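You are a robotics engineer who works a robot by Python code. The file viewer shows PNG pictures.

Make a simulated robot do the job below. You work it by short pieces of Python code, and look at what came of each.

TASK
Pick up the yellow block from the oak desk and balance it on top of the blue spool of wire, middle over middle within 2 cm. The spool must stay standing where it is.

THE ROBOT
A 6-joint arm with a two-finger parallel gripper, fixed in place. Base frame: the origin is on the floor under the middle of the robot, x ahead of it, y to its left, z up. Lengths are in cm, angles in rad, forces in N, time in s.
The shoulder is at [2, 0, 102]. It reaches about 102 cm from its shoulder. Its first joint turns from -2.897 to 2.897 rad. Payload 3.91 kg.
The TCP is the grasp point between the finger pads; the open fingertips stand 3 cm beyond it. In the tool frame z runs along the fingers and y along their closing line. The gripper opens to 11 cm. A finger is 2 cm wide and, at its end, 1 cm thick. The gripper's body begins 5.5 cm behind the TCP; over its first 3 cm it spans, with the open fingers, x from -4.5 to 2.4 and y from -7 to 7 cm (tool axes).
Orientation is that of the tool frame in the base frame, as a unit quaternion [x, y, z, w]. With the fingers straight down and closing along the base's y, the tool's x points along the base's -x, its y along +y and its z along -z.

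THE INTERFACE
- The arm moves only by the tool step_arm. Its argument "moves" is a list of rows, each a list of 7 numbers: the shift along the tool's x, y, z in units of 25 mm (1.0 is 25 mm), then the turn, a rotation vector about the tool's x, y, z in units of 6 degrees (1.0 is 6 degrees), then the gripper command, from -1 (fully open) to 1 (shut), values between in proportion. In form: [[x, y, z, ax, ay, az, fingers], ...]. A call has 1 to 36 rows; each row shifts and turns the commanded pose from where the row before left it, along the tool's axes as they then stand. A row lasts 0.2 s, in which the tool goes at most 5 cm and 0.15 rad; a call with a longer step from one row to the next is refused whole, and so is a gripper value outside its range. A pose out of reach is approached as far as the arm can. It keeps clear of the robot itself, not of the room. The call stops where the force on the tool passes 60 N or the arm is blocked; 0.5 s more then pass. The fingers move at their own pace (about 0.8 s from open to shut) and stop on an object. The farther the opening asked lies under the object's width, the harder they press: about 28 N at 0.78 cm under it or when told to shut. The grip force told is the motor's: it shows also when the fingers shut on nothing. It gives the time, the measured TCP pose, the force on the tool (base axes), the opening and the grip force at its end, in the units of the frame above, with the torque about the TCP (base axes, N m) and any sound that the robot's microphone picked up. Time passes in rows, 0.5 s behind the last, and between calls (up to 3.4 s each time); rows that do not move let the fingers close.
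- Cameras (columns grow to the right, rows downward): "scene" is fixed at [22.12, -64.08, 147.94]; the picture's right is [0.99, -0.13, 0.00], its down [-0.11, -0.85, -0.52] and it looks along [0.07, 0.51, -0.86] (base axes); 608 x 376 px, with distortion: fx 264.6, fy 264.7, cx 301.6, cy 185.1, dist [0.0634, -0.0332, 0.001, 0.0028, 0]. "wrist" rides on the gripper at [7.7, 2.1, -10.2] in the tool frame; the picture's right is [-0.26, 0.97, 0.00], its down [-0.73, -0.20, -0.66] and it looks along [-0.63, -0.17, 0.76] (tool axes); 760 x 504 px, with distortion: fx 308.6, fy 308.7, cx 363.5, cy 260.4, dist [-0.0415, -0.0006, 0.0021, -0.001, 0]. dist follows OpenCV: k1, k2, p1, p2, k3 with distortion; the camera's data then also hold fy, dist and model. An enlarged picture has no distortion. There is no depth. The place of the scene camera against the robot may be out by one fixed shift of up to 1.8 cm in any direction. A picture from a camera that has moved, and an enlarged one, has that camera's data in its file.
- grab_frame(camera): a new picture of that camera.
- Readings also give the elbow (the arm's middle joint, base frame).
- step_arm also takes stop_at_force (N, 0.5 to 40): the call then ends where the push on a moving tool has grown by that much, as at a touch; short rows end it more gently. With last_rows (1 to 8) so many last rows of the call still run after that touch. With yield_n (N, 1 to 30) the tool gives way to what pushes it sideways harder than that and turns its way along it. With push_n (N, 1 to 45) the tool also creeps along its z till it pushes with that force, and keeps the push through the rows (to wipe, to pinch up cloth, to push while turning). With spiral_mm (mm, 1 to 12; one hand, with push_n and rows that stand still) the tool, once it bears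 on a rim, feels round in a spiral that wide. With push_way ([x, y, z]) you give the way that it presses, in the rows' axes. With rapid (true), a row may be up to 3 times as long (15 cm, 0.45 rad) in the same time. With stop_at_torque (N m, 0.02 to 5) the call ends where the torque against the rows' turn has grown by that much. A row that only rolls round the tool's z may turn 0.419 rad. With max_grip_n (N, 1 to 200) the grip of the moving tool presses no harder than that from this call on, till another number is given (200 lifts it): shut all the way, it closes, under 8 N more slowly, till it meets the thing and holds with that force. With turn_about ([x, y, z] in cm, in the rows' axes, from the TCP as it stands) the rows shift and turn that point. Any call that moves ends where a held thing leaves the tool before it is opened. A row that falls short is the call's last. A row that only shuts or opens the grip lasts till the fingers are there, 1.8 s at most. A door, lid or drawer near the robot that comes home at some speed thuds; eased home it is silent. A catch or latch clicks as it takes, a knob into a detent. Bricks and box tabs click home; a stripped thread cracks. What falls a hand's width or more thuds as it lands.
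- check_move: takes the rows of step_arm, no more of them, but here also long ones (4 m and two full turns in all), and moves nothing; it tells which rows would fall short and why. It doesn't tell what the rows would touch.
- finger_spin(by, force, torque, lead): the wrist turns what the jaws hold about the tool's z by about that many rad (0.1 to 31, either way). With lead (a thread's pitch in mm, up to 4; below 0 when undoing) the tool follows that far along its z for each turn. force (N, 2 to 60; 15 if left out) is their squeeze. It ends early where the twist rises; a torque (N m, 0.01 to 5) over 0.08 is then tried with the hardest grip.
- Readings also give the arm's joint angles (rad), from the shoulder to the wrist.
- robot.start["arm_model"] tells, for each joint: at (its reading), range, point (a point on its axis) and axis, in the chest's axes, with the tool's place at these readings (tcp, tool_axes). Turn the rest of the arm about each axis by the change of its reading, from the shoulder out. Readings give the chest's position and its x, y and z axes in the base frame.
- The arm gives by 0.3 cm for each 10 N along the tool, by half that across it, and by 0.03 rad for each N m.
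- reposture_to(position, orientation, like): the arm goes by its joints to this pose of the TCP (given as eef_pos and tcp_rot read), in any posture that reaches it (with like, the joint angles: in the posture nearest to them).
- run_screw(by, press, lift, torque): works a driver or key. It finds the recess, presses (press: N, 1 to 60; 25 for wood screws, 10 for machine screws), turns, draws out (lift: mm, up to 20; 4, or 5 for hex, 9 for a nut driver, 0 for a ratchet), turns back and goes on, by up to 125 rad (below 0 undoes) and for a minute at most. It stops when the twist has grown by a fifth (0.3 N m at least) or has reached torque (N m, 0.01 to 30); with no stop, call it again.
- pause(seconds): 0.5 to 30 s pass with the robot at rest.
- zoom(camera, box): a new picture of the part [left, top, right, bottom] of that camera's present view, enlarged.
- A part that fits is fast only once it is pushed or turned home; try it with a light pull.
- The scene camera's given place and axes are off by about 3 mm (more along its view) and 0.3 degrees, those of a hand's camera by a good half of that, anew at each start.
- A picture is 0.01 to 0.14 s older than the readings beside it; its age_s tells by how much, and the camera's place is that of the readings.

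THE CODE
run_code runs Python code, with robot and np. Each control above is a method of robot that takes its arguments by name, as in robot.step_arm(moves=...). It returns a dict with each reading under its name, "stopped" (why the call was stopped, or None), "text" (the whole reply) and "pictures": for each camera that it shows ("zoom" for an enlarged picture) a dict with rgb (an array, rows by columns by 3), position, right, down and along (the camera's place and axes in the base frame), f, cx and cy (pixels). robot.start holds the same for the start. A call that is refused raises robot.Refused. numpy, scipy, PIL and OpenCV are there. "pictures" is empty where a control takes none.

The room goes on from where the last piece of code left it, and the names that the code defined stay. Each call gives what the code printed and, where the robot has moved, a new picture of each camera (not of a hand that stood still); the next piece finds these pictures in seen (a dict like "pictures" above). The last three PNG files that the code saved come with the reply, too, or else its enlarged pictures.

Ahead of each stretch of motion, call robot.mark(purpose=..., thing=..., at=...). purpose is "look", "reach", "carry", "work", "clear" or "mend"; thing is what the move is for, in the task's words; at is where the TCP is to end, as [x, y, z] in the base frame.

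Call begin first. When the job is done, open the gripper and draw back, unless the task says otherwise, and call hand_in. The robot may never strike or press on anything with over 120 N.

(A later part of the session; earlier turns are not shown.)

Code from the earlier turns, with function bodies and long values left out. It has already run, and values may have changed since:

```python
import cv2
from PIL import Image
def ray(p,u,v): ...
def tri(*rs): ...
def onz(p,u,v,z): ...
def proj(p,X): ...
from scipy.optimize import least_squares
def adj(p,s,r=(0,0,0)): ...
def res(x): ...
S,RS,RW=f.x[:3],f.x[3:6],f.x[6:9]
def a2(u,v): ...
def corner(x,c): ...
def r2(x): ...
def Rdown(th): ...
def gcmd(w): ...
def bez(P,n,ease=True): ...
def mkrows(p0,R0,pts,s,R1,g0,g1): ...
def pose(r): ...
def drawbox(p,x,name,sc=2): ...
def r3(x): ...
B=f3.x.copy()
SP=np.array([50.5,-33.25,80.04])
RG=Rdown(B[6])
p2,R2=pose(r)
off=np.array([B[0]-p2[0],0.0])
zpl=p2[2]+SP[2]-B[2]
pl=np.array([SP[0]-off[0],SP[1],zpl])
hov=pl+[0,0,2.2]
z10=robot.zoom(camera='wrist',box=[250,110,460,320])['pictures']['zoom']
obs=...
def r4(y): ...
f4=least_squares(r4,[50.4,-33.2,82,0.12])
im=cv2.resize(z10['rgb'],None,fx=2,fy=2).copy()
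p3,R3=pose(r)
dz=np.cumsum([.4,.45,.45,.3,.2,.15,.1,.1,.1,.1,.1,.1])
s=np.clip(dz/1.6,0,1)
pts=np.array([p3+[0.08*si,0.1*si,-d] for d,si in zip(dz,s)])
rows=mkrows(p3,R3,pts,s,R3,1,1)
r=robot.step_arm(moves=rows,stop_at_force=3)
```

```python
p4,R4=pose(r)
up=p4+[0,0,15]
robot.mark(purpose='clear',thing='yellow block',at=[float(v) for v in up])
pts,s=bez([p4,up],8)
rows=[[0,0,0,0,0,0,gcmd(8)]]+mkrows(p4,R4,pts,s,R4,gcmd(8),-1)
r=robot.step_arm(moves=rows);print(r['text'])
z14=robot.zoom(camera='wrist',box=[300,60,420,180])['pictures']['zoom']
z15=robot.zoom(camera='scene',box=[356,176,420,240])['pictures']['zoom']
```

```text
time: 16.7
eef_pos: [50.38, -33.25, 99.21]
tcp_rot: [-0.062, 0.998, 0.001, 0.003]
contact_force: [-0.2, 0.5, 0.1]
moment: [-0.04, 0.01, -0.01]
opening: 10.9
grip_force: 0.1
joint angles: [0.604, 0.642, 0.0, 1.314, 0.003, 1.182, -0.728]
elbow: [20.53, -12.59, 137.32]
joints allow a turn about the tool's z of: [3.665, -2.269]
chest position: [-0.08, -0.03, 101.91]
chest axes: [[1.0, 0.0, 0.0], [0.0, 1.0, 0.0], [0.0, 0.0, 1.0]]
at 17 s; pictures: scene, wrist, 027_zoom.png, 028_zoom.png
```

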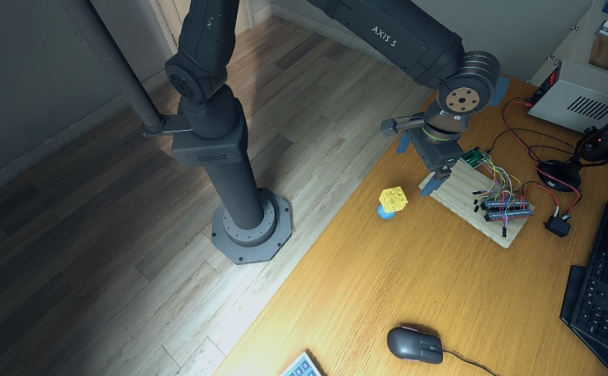

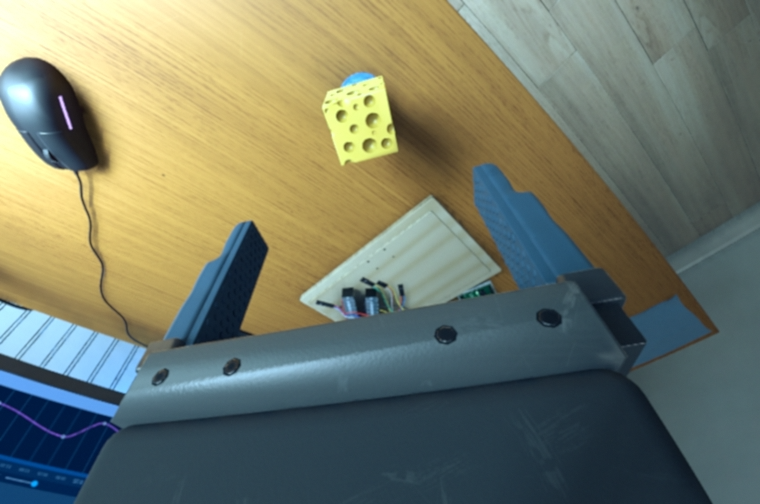

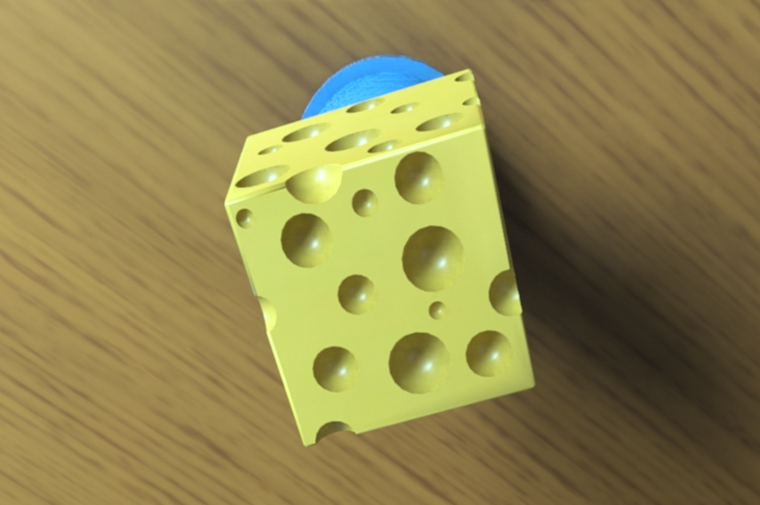

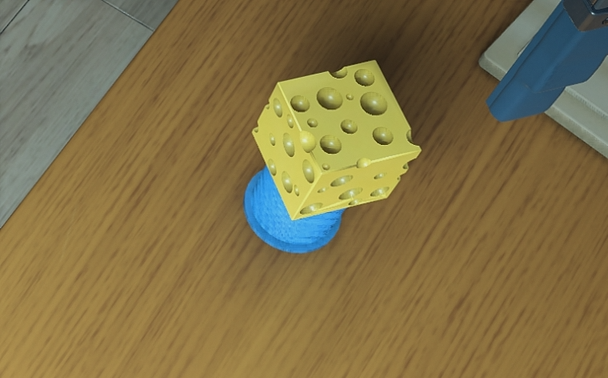

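```python
obs=[(z14,(1,1,1),(535,386)),(z14,(1,-1,1),(305,447)),(z14,(-1,-1,1),(225,204)),(z14,(-1,1,1),(484,125)),(z14,(-1,-1,0),(247,136)),(z14,(-1,1,0),(470,68))]
a=least_squares(r4,[50.4,-33.2,80,0.12]);print(a.x,np.abs(a.fun).max(),np.linalg.norm(a.x[:2]-SP[:2]))
Z15=adj(z15,S,RS)
obs=[(Z15,(1,1,1),(374,60)),(Z15,(1,-1,1),(421,149)),(Z15,(-1,1,1),(277,82)),(Z15,(-1,-1,0),(292,220)),(Z15,(-1,1,0),(252,131)),(Z15,(1,-1,0),(388,197))]
a=least_squares(r4,[50.4,-33.2,80,0.12]);print(a.x,np.abs(a.fun).max(),np.linalg.norm(a.x[:2]-[50.43,-33.11]))
```

```text
[ 50.41065827 -33.25385065  79.94567076   0.12699414] 2.000476424835597 0.0894246776563329
[ 50.66569839 -32.78250775  79.473101     0.13233441] 1.3461506727784354 0.4034908929023141
at 17 s; pictures: none, as the robot has not moved
```

Request:
hand_in()

```text
Handed in.
```

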